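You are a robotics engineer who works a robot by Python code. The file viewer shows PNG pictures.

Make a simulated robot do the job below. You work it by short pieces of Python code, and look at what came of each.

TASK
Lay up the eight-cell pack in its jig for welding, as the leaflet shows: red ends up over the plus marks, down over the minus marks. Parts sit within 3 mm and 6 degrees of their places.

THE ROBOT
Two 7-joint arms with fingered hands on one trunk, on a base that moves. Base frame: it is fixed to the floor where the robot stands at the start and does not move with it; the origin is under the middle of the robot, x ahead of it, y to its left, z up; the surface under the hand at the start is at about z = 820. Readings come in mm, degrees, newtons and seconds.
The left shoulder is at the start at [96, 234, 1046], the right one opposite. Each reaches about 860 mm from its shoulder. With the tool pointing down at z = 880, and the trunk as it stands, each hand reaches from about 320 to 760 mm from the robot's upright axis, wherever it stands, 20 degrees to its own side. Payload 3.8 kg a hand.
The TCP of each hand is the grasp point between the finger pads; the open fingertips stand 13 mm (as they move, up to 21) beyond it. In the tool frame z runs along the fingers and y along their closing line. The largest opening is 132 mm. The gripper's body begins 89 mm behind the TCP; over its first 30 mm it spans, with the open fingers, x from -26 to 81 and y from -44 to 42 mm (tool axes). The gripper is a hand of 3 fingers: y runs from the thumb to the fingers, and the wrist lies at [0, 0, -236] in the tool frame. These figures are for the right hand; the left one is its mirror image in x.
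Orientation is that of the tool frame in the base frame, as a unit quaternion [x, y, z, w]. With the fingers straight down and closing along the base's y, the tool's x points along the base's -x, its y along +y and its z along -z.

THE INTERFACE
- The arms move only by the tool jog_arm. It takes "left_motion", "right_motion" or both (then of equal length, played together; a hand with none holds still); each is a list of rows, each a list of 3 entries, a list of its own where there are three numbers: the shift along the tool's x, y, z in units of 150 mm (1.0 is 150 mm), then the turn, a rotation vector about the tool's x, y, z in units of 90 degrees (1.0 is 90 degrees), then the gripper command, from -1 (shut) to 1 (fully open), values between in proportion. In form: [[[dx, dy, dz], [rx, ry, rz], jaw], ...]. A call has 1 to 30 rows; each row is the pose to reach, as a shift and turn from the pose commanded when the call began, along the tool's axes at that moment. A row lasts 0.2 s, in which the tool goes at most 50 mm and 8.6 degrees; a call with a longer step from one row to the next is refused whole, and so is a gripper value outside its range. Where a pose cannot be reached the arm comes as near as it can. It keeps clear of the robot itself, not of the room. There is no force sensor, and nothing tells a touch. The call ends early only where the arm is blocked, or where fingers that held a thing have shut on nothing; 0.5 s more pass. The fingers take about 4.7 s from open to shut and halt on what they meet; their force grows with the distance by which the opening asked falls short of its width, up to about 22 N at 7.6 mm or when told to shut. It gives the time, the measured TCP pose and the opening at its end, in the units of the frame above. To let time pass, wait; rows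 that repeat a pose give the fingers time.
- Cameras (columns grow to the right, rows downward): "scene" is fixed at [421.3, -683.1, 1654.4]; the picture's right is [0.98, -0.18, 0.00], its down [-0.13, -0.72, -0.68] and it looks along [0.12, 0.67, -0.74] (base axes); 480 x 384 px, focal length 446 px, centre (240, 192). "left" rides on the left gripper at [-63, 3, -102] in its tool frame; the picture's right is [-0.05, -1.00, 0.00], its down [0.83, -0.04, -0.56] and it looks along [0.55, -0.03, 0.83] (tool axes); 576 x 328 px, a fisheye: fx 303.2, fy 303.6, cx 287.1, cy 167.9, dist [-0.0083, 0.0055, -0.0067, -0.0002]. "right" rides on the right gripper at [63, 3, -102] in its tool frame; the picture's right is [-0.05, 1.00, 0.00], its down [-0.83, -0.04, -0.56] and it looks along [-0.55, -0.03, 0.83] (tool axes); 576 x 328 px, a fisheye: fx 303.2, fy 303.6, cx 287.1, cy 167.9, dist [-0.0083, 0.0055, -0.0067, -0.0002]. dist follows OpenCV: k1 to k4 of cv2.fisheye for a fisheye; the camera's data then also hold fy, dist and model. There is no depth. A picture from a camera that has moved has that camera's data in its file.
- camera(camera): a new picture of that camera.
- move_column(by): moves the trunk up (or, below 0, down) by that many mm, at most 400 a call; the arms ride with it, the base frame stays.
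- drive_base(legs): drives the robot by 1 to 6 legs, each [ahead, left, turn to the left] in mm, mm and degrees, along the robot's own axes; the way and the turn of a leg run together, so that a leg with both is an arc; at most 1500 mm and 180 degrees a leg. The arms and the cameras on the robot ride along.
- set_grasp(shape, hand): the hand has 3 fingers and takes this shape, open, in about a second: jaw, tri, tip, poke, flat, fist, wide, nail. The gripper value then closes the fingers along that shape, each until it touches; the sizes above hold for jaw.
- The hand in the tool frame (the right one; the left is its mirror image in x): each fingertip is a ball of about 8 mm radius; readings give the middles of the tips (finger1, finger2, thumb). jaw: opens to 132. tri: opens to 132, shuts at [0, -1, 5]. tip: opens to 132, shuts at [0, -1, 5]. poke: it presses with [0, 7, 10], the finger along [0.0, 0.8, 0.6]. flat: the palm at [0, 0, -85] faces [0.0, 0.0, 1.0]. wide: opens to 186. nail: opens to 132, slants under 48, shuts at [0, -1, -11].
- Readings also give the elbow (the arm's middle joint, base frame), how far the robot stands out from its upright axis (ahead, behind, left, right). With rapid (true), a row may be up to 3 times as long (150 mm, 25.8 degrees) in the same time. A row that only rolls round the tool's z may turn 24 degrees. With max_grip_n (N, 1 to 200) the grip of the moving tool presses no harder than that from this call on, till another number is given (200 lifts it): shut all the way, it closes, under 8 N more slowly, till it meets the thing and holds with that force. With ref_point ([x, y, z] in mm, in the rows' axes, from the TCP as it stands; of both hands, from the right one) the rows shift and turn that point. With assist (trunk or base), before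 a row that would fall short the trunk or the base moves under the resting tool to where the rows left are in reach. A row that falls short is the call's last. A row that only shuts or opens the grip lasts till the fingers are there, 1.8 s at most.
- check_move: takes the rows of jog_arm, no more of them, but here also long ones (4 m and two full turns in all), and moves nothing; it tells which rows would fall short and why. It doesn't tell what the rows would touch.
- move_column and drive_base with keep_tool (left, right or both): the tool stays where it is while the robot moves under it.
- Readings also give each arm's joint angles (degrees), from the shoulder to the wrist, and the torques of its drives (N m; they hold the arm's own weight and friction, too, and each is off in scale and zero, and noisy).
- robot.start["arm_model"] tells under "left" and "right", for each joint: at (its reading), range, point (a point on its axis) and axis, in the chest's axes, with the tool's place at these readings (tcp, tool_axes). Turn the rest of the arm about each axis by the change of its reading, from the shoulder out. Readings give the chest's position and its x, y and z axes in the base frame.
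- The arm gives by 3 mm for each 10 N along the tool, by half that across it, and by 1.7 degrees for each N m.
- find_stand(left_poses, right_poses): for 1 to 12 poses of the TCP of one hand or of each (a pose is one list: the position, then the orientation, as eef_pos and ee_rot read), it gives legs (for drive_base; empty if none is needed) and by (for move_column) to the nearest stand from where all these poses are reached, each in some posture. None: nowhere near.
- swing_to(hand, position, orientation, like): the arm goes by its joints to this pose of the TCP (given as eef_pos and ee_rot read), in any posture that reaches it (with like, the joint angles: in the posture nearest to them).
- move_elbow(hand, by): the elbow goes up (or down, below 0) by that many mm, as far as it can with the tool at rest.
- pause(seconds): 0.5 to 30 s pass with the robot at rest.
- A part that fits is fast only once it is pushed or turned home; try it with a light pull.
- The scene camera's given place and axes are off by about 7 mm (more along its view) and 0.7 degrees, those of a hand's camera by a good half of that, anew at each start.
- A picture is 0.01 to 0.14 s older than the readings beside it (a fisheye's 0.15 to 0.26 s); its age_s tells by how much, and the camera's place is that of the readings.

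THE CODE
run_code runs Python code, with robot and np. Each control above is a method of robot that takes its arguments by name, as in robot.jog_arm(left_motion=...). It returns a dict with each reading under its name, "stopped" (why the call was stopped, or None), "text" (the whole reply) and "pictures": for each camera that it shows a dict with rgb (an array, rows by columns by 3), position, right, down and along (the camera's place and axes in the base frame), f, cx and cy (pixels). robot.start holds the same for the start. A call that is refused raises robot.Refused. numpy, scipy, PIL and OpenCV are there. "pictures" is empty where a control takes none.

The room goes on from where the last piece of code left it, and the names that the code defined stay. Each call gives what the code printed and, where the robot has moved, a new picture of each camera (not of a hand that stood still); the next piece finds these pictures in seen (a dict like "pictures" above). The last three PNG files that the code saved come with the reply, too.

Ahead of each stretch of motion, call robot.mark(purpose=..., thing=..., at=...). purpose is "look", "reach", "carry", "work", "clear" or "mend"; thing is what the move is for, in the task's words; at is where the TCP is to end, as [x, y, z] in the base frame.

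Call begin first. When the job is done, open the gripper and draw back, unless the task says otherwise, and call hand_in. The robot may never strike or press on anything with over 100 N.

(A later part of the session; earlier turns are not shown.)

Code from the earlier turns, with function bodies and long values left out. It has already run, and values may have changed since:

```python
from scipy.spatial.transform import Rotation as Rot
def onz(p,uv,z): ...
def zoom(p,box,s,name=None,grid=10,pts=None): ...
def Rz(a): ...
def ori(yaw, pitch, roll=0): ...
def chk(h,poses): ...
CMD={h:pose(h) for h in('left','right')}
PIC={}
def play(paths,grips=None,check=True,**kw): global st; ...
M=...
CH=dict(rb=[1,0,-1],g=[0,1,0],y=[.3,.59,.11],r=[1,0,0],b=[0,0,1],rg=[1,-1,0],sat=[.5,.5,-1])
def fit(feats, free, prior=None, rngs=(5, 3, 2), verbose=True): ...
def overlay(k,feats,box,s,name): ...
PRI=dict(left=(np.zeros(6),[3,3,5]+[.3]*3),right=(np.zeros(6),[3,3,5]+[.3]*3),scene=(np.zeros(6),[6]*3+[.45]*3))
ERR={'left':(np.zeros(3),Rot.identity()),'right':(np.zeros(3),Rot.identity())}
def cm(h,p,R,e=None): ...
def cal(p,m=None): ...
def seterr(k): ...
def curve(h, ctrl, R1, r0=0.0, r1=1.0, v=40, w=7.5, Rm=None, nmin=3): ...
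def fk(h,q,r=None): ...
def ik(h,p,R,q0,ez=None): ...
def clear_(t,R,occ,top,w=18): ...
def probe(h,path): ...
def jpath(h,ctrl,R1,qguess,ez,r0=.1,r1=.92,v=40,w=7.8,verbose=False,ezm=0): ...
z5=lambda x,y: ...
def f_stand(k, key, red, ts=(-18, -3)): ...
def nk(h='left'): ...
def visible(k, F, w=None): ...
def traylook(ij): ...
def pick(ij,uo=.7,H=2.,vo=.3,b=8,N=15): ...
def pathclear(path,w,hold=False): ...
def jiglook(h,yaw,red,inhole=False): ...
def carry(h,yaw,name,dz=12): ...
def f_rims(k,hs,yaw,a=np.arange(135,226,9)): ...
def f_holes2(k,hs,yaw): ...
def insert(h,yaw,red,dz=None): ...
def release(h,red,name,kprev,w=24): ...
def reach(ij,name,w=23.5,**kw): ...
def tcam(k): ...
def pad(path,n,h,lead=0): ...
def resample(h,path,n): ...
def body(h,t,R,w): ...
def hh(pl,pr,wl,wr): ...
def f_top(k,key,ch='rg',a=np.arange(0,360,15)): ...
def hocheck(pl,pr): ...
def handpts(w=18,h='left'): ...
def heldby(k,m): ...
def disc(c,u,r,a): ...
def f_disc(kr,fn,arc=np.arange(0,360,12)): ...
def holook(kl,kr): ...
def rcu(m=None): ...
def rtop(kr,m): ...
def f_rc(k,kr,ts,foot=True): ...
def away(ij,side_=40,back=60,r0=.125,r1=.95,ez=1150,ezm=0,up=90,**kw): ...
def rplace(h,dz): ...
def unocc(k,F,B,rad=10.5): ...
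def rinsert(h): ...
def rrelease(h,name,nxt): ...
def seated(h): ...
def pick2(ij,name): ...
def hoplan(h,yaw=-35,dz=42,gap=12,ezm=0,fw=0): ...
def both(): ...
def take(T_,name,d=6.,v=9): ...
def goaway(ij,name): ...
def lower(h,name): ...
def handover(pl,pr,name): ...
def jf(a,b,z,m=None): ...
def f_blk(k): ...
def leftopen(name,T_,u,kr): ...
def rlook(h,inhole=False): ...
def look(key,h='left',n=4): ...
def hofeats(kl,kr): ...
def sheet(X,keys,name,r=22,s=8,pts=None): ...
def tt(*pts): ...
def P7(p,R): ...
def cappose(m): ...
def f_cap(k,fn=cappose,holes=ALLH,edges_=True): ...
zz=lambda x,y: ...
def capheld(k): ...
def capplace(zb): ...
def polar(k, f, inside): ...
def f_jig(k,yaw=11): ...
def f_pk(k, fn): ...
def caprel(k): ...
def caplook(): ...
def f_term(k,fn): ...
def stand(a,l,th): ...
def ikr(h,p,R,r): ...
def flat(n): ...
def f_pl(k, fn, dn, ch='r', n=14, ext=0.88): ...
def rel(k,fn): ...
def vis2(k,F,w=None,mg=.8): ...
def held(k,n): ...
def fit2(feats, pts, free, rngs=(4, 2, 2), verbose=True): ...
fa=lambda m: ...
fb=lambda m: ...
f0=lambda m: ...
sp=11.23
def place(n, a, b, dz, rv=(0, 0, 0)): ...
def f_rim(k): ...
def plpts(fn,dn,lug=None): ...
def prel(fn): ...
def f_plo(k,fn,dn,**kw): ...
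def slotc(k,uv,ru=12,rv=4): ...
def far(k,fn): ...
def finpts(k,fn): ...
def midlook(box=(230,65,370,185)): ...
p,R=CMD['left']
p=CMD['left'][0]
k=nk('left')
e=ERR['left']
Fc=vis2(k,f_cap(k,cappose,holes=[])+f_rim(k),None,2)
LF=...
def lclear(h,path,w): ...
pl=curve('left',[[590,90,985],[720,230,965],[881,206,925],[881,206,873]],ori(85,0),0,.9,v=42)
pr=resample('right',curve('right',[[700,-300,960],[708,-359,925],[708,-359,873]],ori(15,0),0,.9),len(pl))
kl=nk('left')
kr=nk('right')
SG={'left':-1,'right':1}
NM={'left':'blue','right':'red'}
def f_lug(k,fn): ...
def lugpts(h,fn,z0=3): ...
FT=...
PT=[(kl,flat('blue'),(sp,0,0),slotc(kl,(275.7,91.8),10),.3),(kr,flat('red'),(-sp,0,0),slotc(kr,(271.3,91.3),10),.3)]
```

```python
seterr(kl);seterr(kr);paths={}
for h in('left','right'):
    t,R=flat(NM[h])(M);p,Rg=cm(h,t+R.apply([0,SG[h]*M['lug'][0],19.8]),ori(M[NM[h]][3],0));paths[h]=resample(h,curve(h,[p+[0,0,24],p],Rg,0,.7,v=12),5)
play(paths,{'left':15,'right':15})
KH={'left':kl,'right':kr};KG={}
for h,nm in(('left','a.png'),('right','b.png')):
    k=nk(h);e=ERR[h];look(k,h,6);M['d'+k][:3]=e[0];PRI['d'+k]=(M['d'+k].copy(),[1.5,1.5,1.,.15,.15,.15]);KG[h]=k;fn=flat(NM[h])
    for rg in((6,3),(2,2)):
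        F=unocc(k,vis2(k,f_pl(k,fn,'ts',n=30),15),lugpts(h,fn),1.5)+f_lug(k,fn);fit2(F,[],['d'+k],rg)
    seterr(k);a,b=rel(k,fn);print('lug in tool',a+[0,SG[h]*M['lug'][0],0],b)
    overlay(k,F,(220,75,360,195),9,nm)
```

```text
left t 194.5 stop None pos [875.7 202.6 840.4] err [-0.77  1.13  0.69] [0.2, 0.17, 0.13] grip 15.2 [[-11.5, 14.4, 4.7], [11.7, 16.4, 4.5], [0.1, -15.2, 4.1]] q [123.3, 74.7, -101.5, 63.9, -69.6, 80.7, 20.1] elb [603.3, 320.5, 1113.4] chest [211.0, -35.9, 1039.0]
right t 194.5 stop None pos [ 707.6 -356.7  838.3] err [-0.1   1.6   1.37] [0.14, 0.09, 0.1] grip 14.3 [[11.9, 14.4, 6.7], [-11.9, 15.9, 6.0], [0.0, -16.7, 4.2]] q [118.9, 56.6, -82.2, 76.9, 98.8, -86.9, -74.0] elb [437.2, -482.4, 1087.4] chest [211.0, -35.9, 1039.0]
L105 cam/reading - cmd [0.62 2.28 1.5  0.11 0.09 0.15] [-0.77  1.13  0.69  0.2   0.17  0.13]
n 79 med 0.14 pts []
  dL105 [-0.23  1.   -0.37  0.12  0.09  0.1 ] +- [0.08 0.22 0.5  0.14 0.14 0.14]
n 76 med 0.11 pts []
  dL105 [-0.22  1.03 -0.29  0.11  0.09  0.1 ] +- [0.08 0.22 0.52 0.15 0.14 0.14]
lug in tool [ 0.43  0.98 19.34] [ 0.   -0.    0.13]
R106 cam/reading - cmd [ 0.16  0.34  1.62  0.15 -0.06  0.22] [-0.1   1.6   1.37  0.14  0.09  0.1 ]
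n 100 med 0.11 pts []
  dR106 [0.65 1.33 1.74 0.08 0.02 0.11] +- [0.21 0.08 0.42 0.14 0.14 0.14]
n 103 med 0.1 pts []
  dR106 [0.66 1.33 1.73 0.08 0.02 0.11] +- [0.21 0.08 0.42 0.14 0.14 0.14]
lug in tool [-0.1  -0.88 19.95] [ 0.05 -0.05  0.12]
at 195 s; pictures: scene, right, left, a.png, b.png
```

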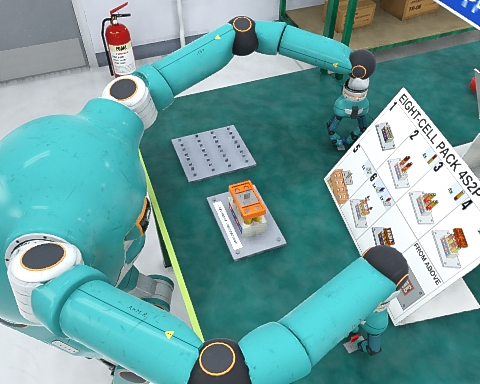

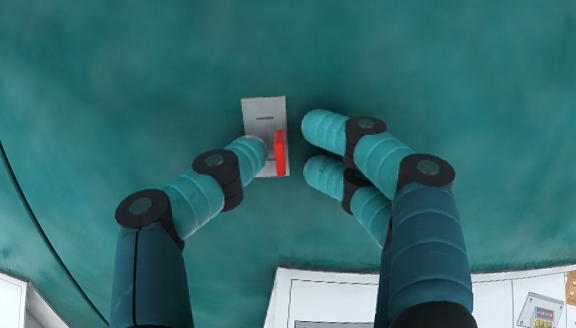

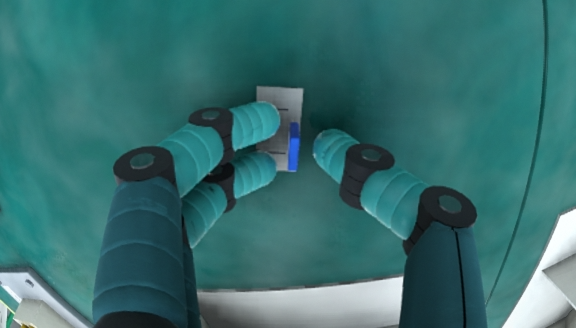

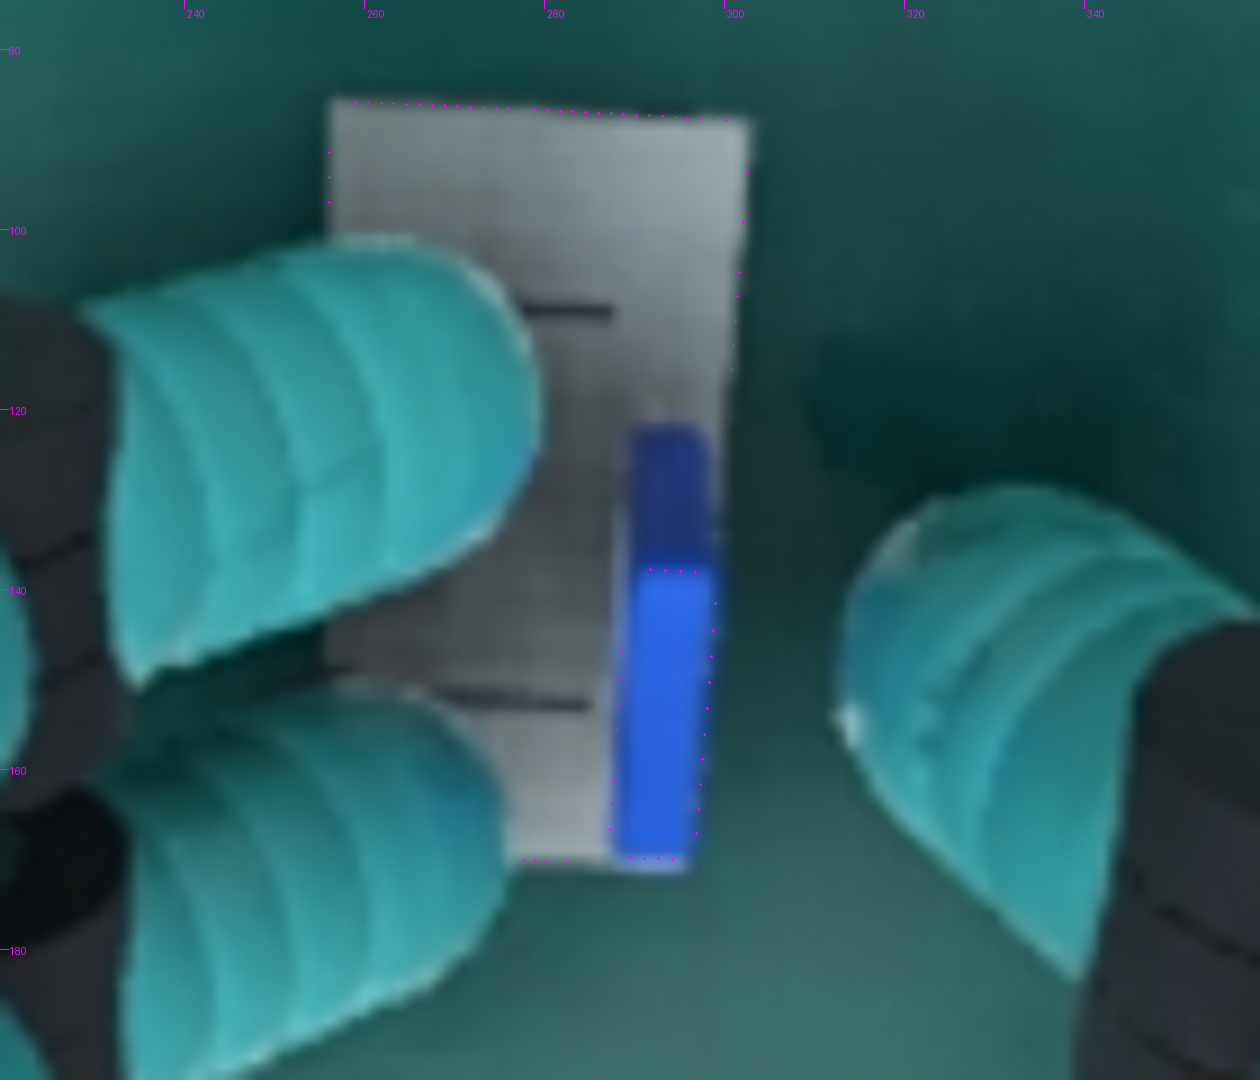

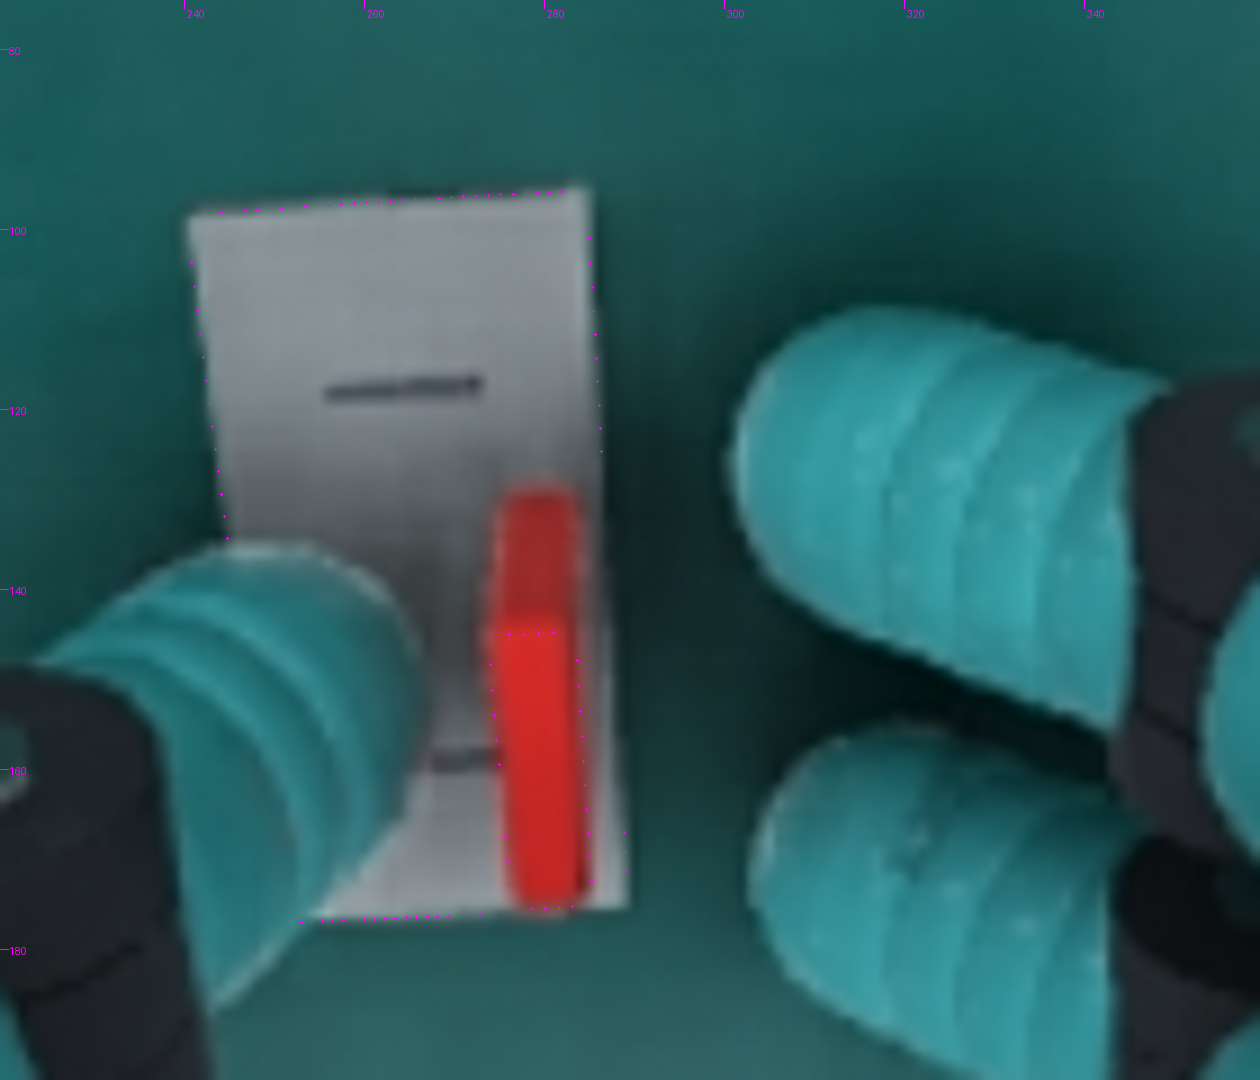

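```python
pl,Rl=CMD['left'];pr,Rr=CMD['right'];pl=pl+Rl.apply([.2,0.3,-.5]);pr=pr+Rr.apply([0,-1.2,0])
play({'left':[(pl,Rl)]*3,'right':[(pr,Rr)]*3},{'left':[15,0,0],'right':[15,0,0]},max_grip_n=6)
HN={'left':'hb','right':'hr'};KC={}
for h,nm in(('left','a.png'),('right','b.png')):
    k=nk(h);e=ERR[h];look(k,h,6);M['d'+k][:3]=e[0];seterr(k);KC[h]=k;n=HN[h];fn=held(k,n)
    M[n]=np.array([0,.5-SG[h]*M['lug'][0],18.5,1,0,0.]);PRI[n]=(M[n].copy(),[3,3,3,6,6,6])
    for rg in((6,3),(2,2)):
        F=unocc(k,vis2(k,f_pl(k,fn,'ts',n=30),-2),lugpts(h,fn),1.5)+f_lug(k,fn);fit2(F,[],[n],rg)
    overlay(k,F,(220,75,360,195),9,nm)
```

```text
left t 196.3 stop None pos [876.1 204.  840.3] err [-0.05  2.68  0.09] [0.2, 0.17, 0.13] grip 0.0 [[-11.9, 7.1, 4.2], [11.6, 9.0, 5.6], [-0.4, -4.4, 2.7]] q [123.3, 74.7, -101.5, 63.9, -69.6, 80.9, 20.1] elb [603.3, 320.5, 1113.4] chest [211.0, -35.8, 1039.0]
right t 196.3 stop None pos [ 707.1 -359.2  836.8] err [-0.9   0.27 -0.13] [0.14, 0.09, 0.1] grip 0.0 [[11.8, 7.2, 4.9], [-12.4, 7.3, 5.4], [0.1, -9.1, 3.6]] q [118.8, 56.8, -82.1, 76.9, 98.8, -86.9, -74.1] elb [437.4, -484.7, 1083.5] chest [211.0, -35.8, 1039.0]
L107 cam/reading - cmd [-0.22  3.02 -1.01  0.05  0.26  0.18] [-0.05  2.68  0.09  0.2   0.17  0.13]
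n 14 med 0.71 pts []
  hb [ 0.46  7.85 18.6   5.56  0.02  2.32] +- [1.89 0.96 2.4  3.33 5.48 4.42]
n 12 med 0.61 pts []
  hb [ 0.38  7.56 18.84  3.94  0.17  3.08] +- [1.84 0.76 2.28 3.27 5.48 4.09]
R108 cam/reading - cmd [-1.95  0.73  2.15  0.11 -0.1   0.11] [-0.9   0.27 -0.13  0.14  0.09  0.1 ]
n 83 med 0.13 pts []
  hr [-0.16 -6.04 18.49  2.27  1.05  1.57] +- [0.35 0.24 0.69 0.72 0.77 0.79]
n 82 med 0.11 pts []
  hr [-0.16 -6.04 18.56  2.27  1.25  1.57] +- [0.35 0.25 0.7  0.73 0.73 0.8 ]
at 196 s; pictures: scene, right, left, a.png, b.png
```

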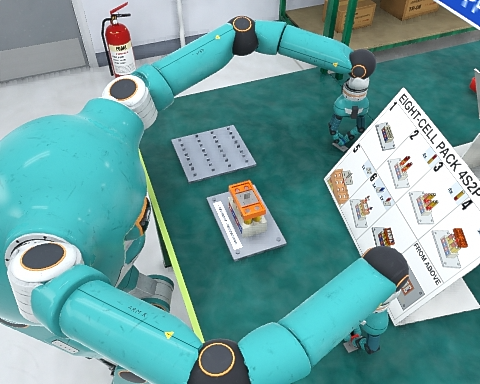

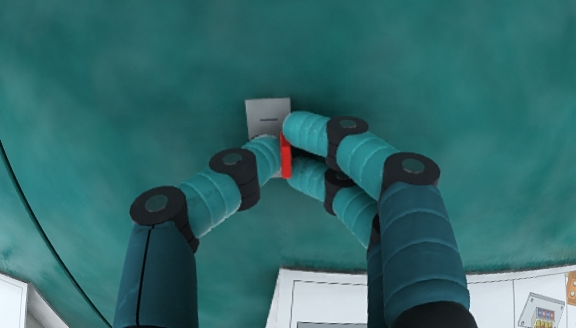

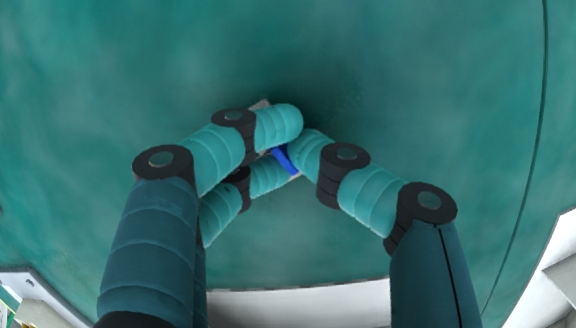

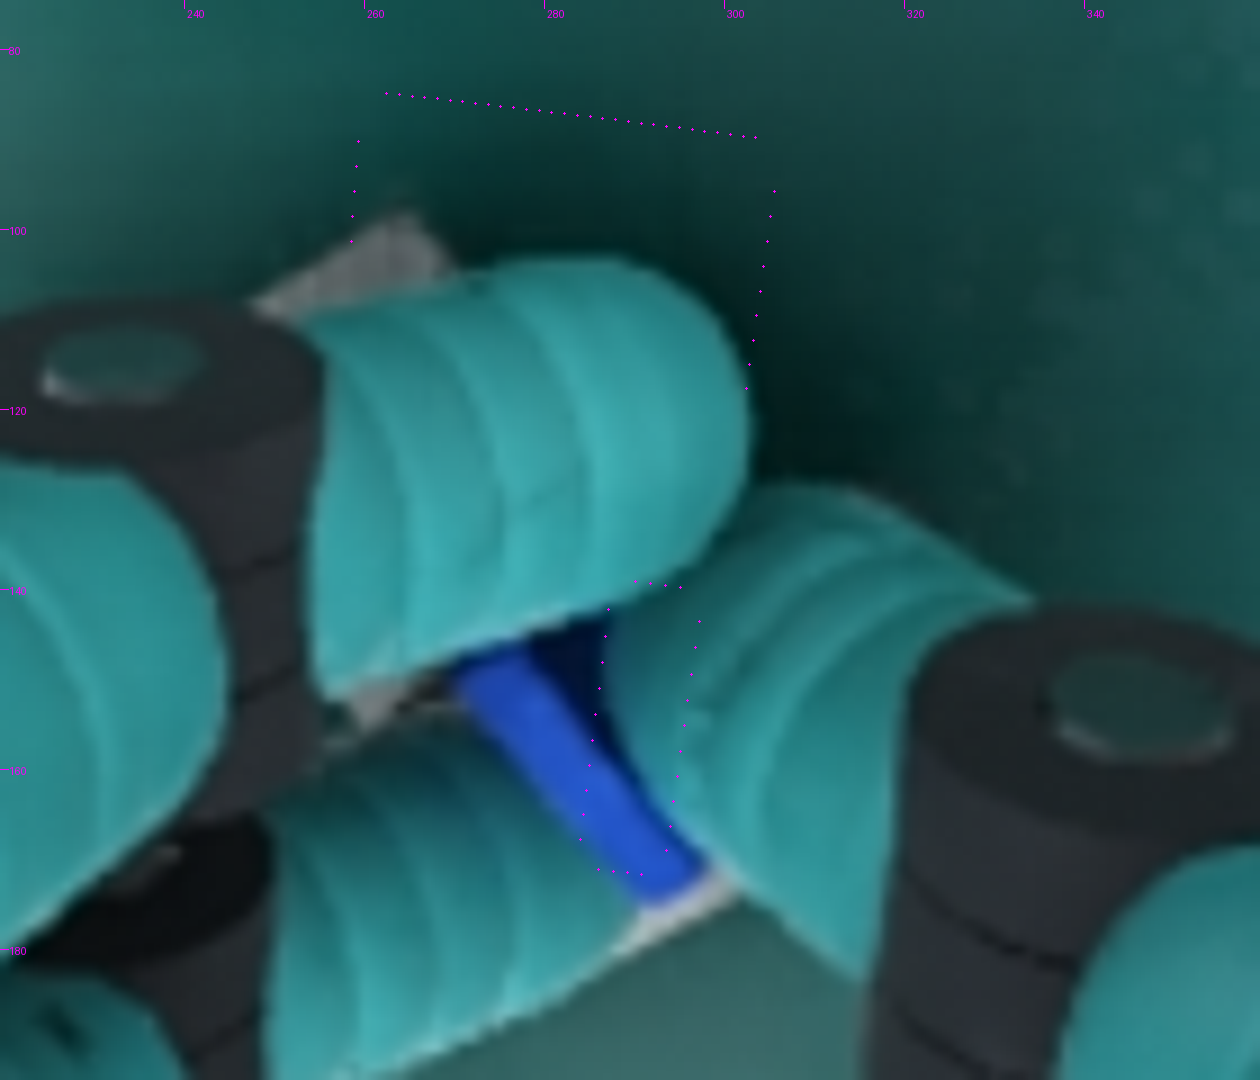

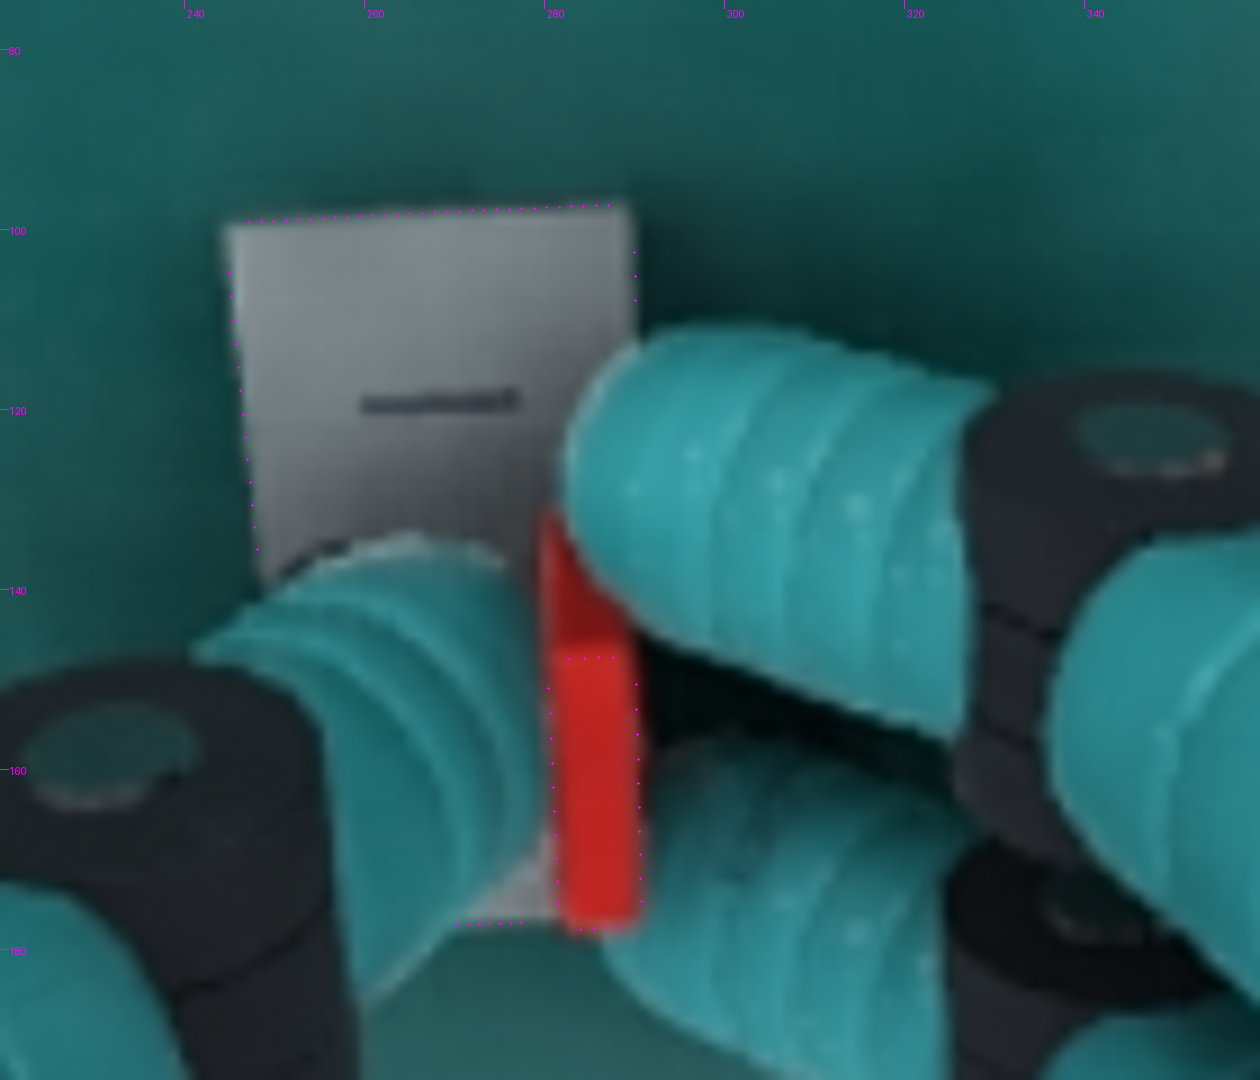

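```python
p,R=CMD['left'];robot.mark(purpose='mend',thing='blue end tab',at=list(map(float,p)))
play({'left':[(p-[0,0,1],R)]*2},{'left':17})
h='left';k=nk(h);e=ERR[h];look(k,h,6);M['d'+k][:3]=[-.2,2.,-.3];seterr(k);zoom(PIC[k],(210,80,350,200),10,'a.png',10)
```

```text
left t 197.2 stop None pos [875.4 204.2 840. ] err [-0.75  2.88  0.79] [0.2, 0.17, 0.13] grip 11.7 [[-11.4, 12.3, 3.4], [12.1, 15.9, 5.6], [-0.3, -13.3, 4.2]] q [123.3, 74.6, -101.5, 64.0, -69.7, 80.7, 20.3] elb [602.8, 317.8, 1113.4] chest [211.0, -35.8, 1039.0]
L109 cam/reading - cmd [-0.28  0.14  0.63 -0.    0.21  0.13] [-0.75  2.88  0.79  0.2   0.17  0.13]
at 197 s; pictures: scene, left, a.png
```

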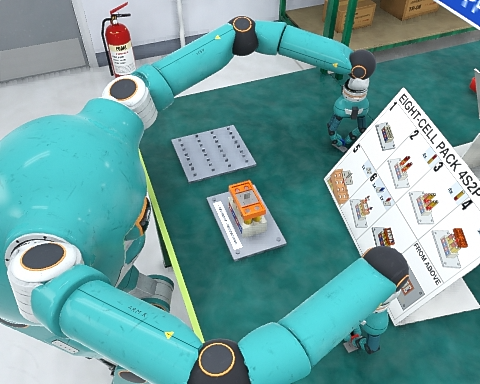

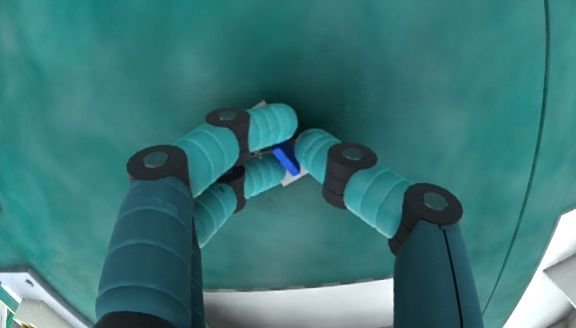

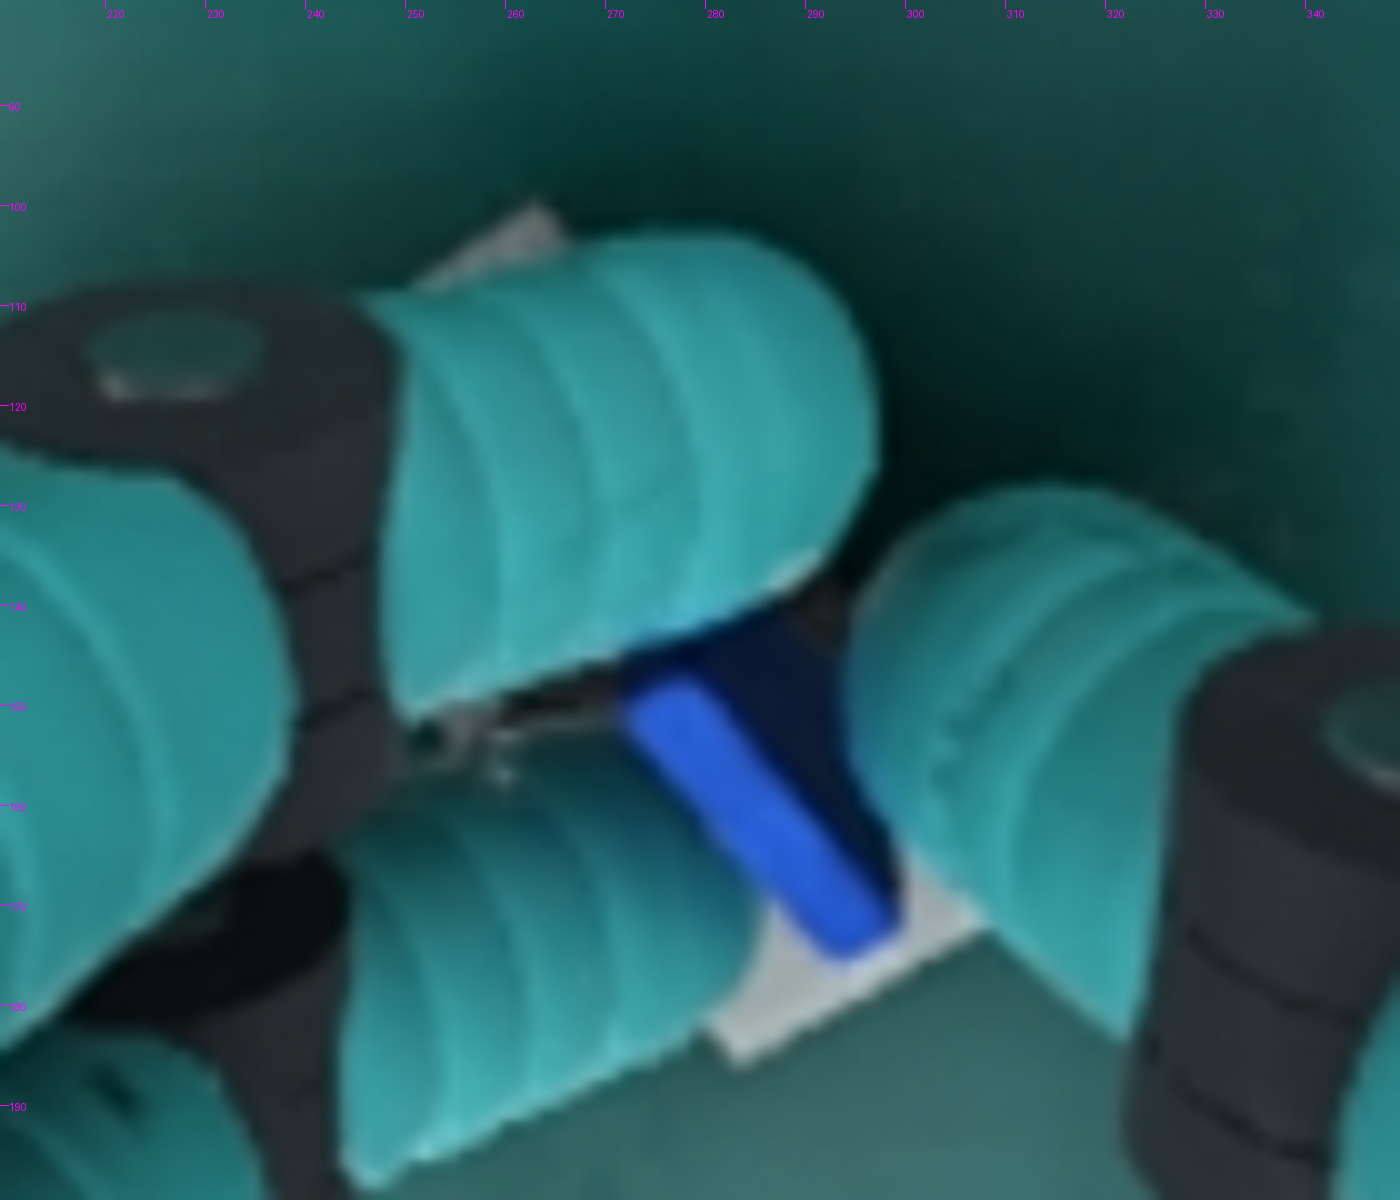

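```python
r=robot.camera(camera='left');print(r['text'][:600]);print({a:b for a,b in r['pictures']['left'].items() if a!='rgb'})
k2=nk('left');look(k2,'left',6);M['d'+k2][:3]=[-.2,2.,-.3];seterr(k2);zoom(PIC[k2],(210,80,350,200),10,'a.png',10)
```

```text
taken
{'position': array([881.7, 264.5, 941.7]), 'right': array([ 1.  , -0.09, -0.  ]), 'down': array([-0.07, -0.83,  0.56]), 'along': array([-0.05, -0.55, -0.83]), 'f': 303.2, 'cx': 287.1, 'cy': 167.9, 'fy': 303.6, 'dist': array([-0.01,  0.01, -0.01, -0.  ]), 'model': 'fisheye', 'age_s': 0.171}
L110 cam/reading - cmd [-0.28  0.14  0.63 -0.    0.21  0.13] [-0.75  2.88  0.79  0.2   0.17  0.13]
at 197 s; pictures: a.png
```

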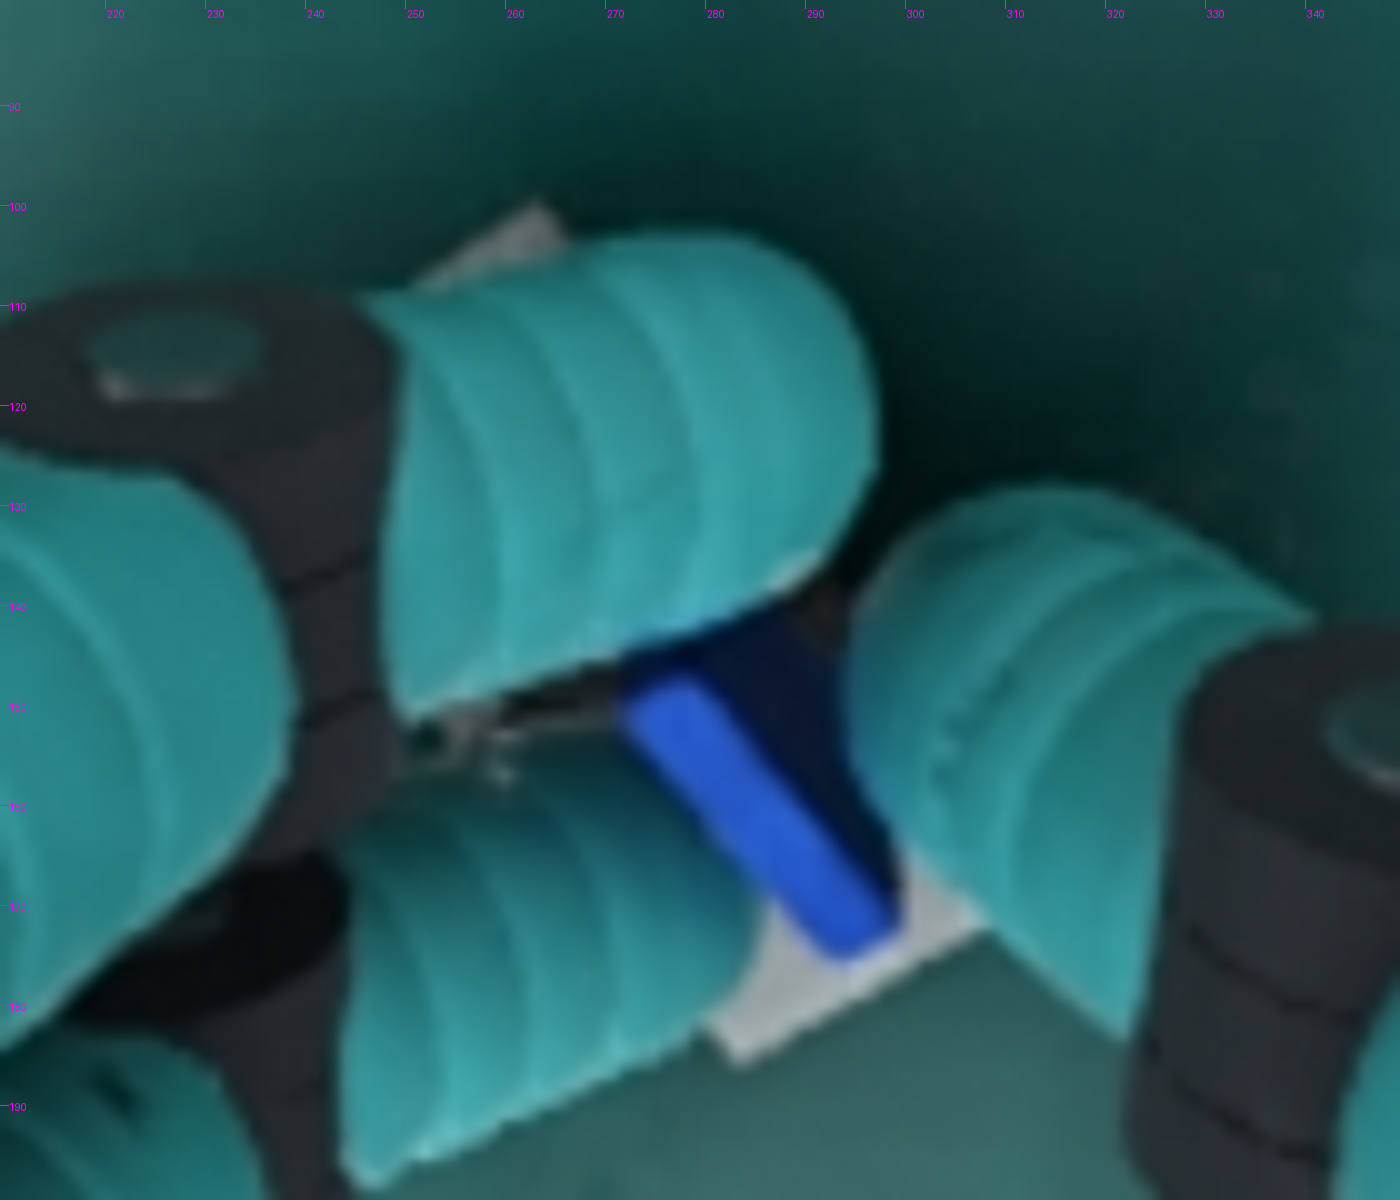

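```python
k=k2;fn=flat('blue');A,B=M['ts'];L=M['lug'];M['blue'][3]+=36;PRI['blue']=(M['blue'].copy(),[10,10,1,20])
PT=[(k,fn,(A,-B,0),(263.2,99.3),.6),(k,fn,(-A,B,0),(283,186.3),.6)]+[(k,fn,(sx*L[1],-L[0]+sy*L[2],L[3]),uv,.7) for sx,sy,uv in[(1,1,(271,150.5)),(1,-1,(278,146)),(-1,-1,(299.8,171.8)),(-1,1,(293,176.3))]]
fit2([],PT,['blue'],(1,));print(rel(k,fn))
t,R=fn(M);p,Rg=cm('left',t+R.apply([0,-L[0],19.8]),ori(M['blue'][3],0));p=p-Rg.apply([-.2,.7,0]);print(p-CMD['left'][0])
path=curve('left',[p],Rg);path.append(path[-1]);LP=lugpts('left',fn)
for q in [CMD['left']]+path:
    X,r=body('left',q[0]+ERR['left'][0],q[1],17);print(round((np.linalg.norm(X[:,None]-LP[None],axis=2)-r[:,None]).min(),1),end=' ')
print(lclear('left',path,17),chk('left',path)['text'])
```

```text
n 1 med 0.0 pts [[0.1, -0.1], [0.3, -0.6], [-0.4, 0.5], [0.6, 0.0], [0.2, 0.1], [-0.9, 0.1]]
  blue [865.66 196.9  820.41 119.95] +- [0.13 0.43 0.69 0.44]
(array([ 7.8 ,  9.27, 18.5 ]), array([  0.04,  -0.04, -38.1 ]))
[-3.59 -2.79  1.31]
4.8 4.4 3.8 3.7 4.2 5.1 6.2 6.9 6.9 75 every row is in reach
left fingertips at the last pose, as now bent (base frame): [[856.0, 202.0, 835.0], [866.0, 179.0, 834.0], [884.0, 204.0, 835.0]]
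at 197 s; pictures: scene
```

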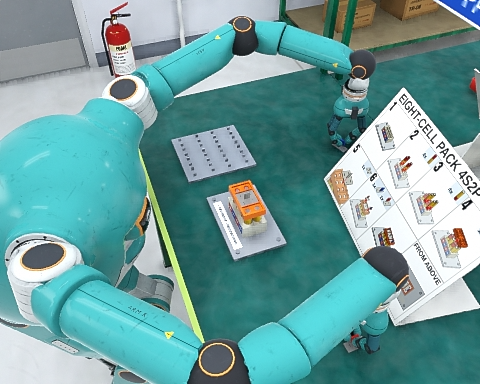

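```python
play({'left':path},{'left':[17]*(len(path)-3)+[13]*3})
def pre(h,nm='a.png'):
    k=nk(h);e=ERR[h];look(k,h,6);M['d'+k][:3]=e[0];n=NM[h];fn=flat(n);PRI[n]=(M[n].copy(),[2,2,1,3])
    for rg in((6,3),(2,2)):
        F=unocc(k,vis2(k,f_pl(k,fn,'ts',n=30)),lugpts(h,fn),1.5)+f_lug(k,fn);fit2(F,[],[n],rg)
    seterr(k);a,b=rel(k,fn);print('lug in tool',a+[0,SG[h]*M['lug'][0],0],b)
    overlay(k,F,(220,75,360,195),9,nm);return k
k=pre('left')
```

```text
left t 199.1 stop None pos [871.7 201.1 840.4] err [-0.85  2.57 -0.12] [0.07, 0.12, 0.39] grip 12.3 [[-11.5, 14.4, 4.7], [12.1, 15.9, 5.6], [-0.3, -15.0, 4.0]] q [125.8, 75.1, -105.3, 65.9, -68.1, 79.1, 59.3] elb [599.8, 320.9, 1122.6] chest [211.5, -35.8, 1038.4]
L111 cam/reading - cmd [-0.23  2.02 -0.27  0.06 -0.11  0.41] [-0.85  2.57 -0.12  0.07  0.12  0.39]
n 74 med 0.15 pts []
  blue [865.63 196.14 820.94 120.99] +- [0.15 0.2  0.56 0.47]
n 74 med 0.11 pts []
  blue [865.63 196.14 820.94 121.  ] +- [0.15 0.2  0.57 0.47]
lug in tool [ 0.39  1.13 19.27] [-0.09 -0.08 -0.87]
at 199 s; pictures: scene, left, a.png
```

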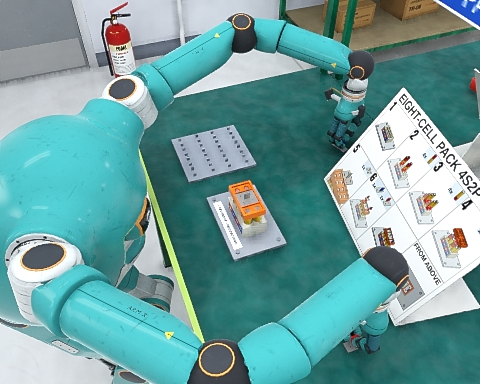

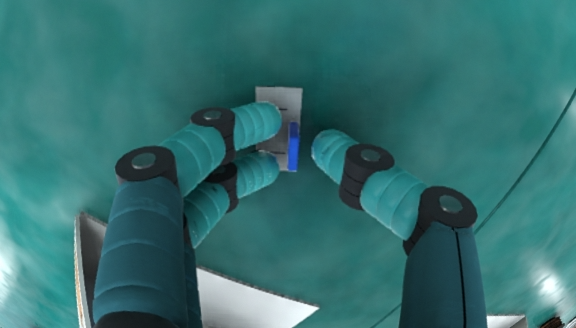

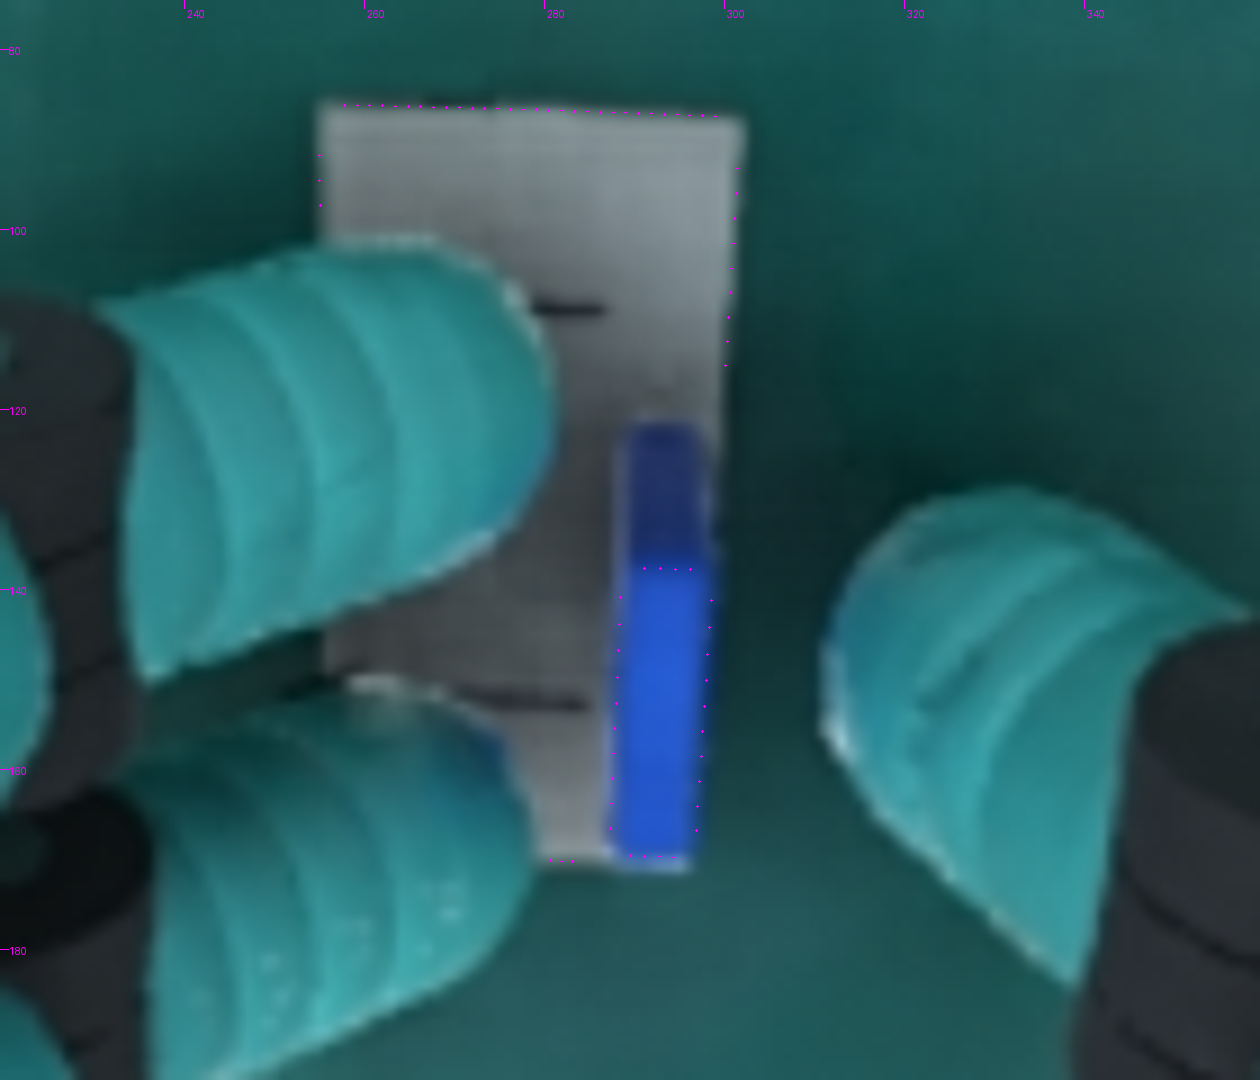

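```python
p,R=CMD['left'];p=p+R.apply([.5,.4,0]);R=Rz(.7)*R
play({'left':[(p,R)]*2},{'left':9})
k=pre('left')
```

```text
left t 199.5 stop None pos [871.4 199.6 840.6] err [-1.06  1.71  0.08] [0.01, 0.03, 0.11] grip 11.7 [[-12.1, 12.1, 4.8], [12.0, 12.4, 4.7], [-0.3, -13.2, 4.5]] q [125.8, 75.0, -105.3, 66.0, -68.1, 79.1, 59.9] elb [599.8, 320.9, 1122.6] chest [211.5, -35.8, 1038.4]
L112 cam/reading - cmd [-0.    0.98 -0.71  0.06 -0.04  0.09] [-1.06  1.71  0.08  0.01  0.03  0.11]
n 74 med 0.15 pts []
  blue [865.57 195.82 821.17 120.82] +- [0.15 0.19 0.54 0.47]
n 71 med 0.11 pts []
  blue [865.58 195.81 821.14 120.82] +- [0.16 0.2  0.62 0.47]
lug in tool [ 0.08  0.93 19.07] [-0.09 -0.1  -0.19]
at 200 s; pictures: scene, a.png
```

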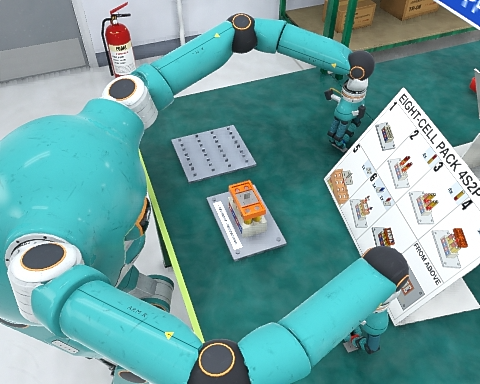

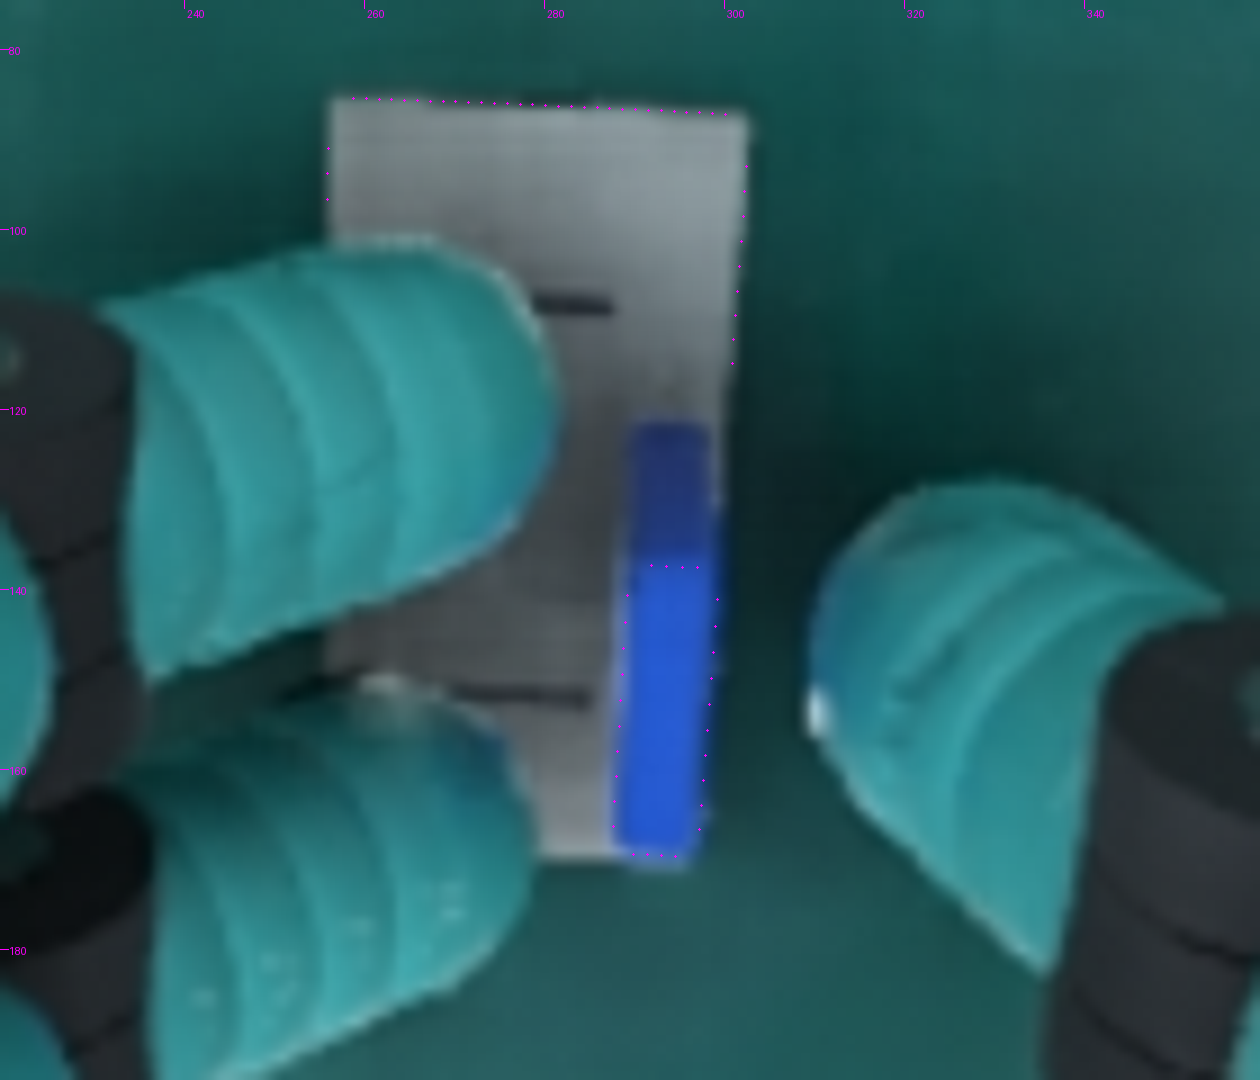

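```python
p,R=CMD['left']
play({'left':[(p,R)]*2},{'left':0},max_grip_n=6)
def inhand(h,nm='a.png',init=True):
    k=nk(h);e=ERR[h];look(k,h,6);M['d'+k][:3]=e[0];seterr(k);KC[h]=k;n=HN[h];fn=held(k,n)
    if init:M[n]=np.array([0,.5-SG[h]*M['lug'][0],18,1,0,0.])
    PRI[n]=(M[n].copy(),[3,3,3,6,6,6])
    for rg in((6,3),(2,2)):
        F=unocc(k,vis2(k,f_pl(k,fn,'ts',n=30),-2),lugpts(h,fn),1.5)+f_lug(k,fn);fit2(F,[],[n],rg)
    overlay(k,F,(220,75,360,195),9,nm);return k
k=inhand('left')
```

```text
left t 200.6 stop None pos [871.4 199.6 840.7] err [-1.06  1.71  0.18] [0.07, 0.13, 0.11] grip 0.2 [[-11.8, 9.5, 5.3], [12.4, 7.9, 4.9], [-0.2, -8.3, 4.0]] q [125.8, 75.0, -105.3, 66.0, -68.1, 79.1, 59.9] elb [599.8, 320.9, 1122.6] chest [211.5, -35.8, 1038.4]
L113 cam/reading - cmd [ 0.06  1.04 -0.6   0.05 -0.04  0.05] [-1.06  1.71  0.18  0.07  0.13  0.11]
n 72 med 0.16 pts []
  hb [-1.11  7.55 18.2   1.1   1.96  2.05] +- [0.31 0.27 1.12 0.82 1.22 0.86]
n 74 med 0.19 pts []
  hb [-1.09  7.57 18.23  1.04  1.99  2.12] +- [0.3  0.25 1.08 0.79 1.2  0.86]
at 201 s; pictures: scene, left, a.png
```

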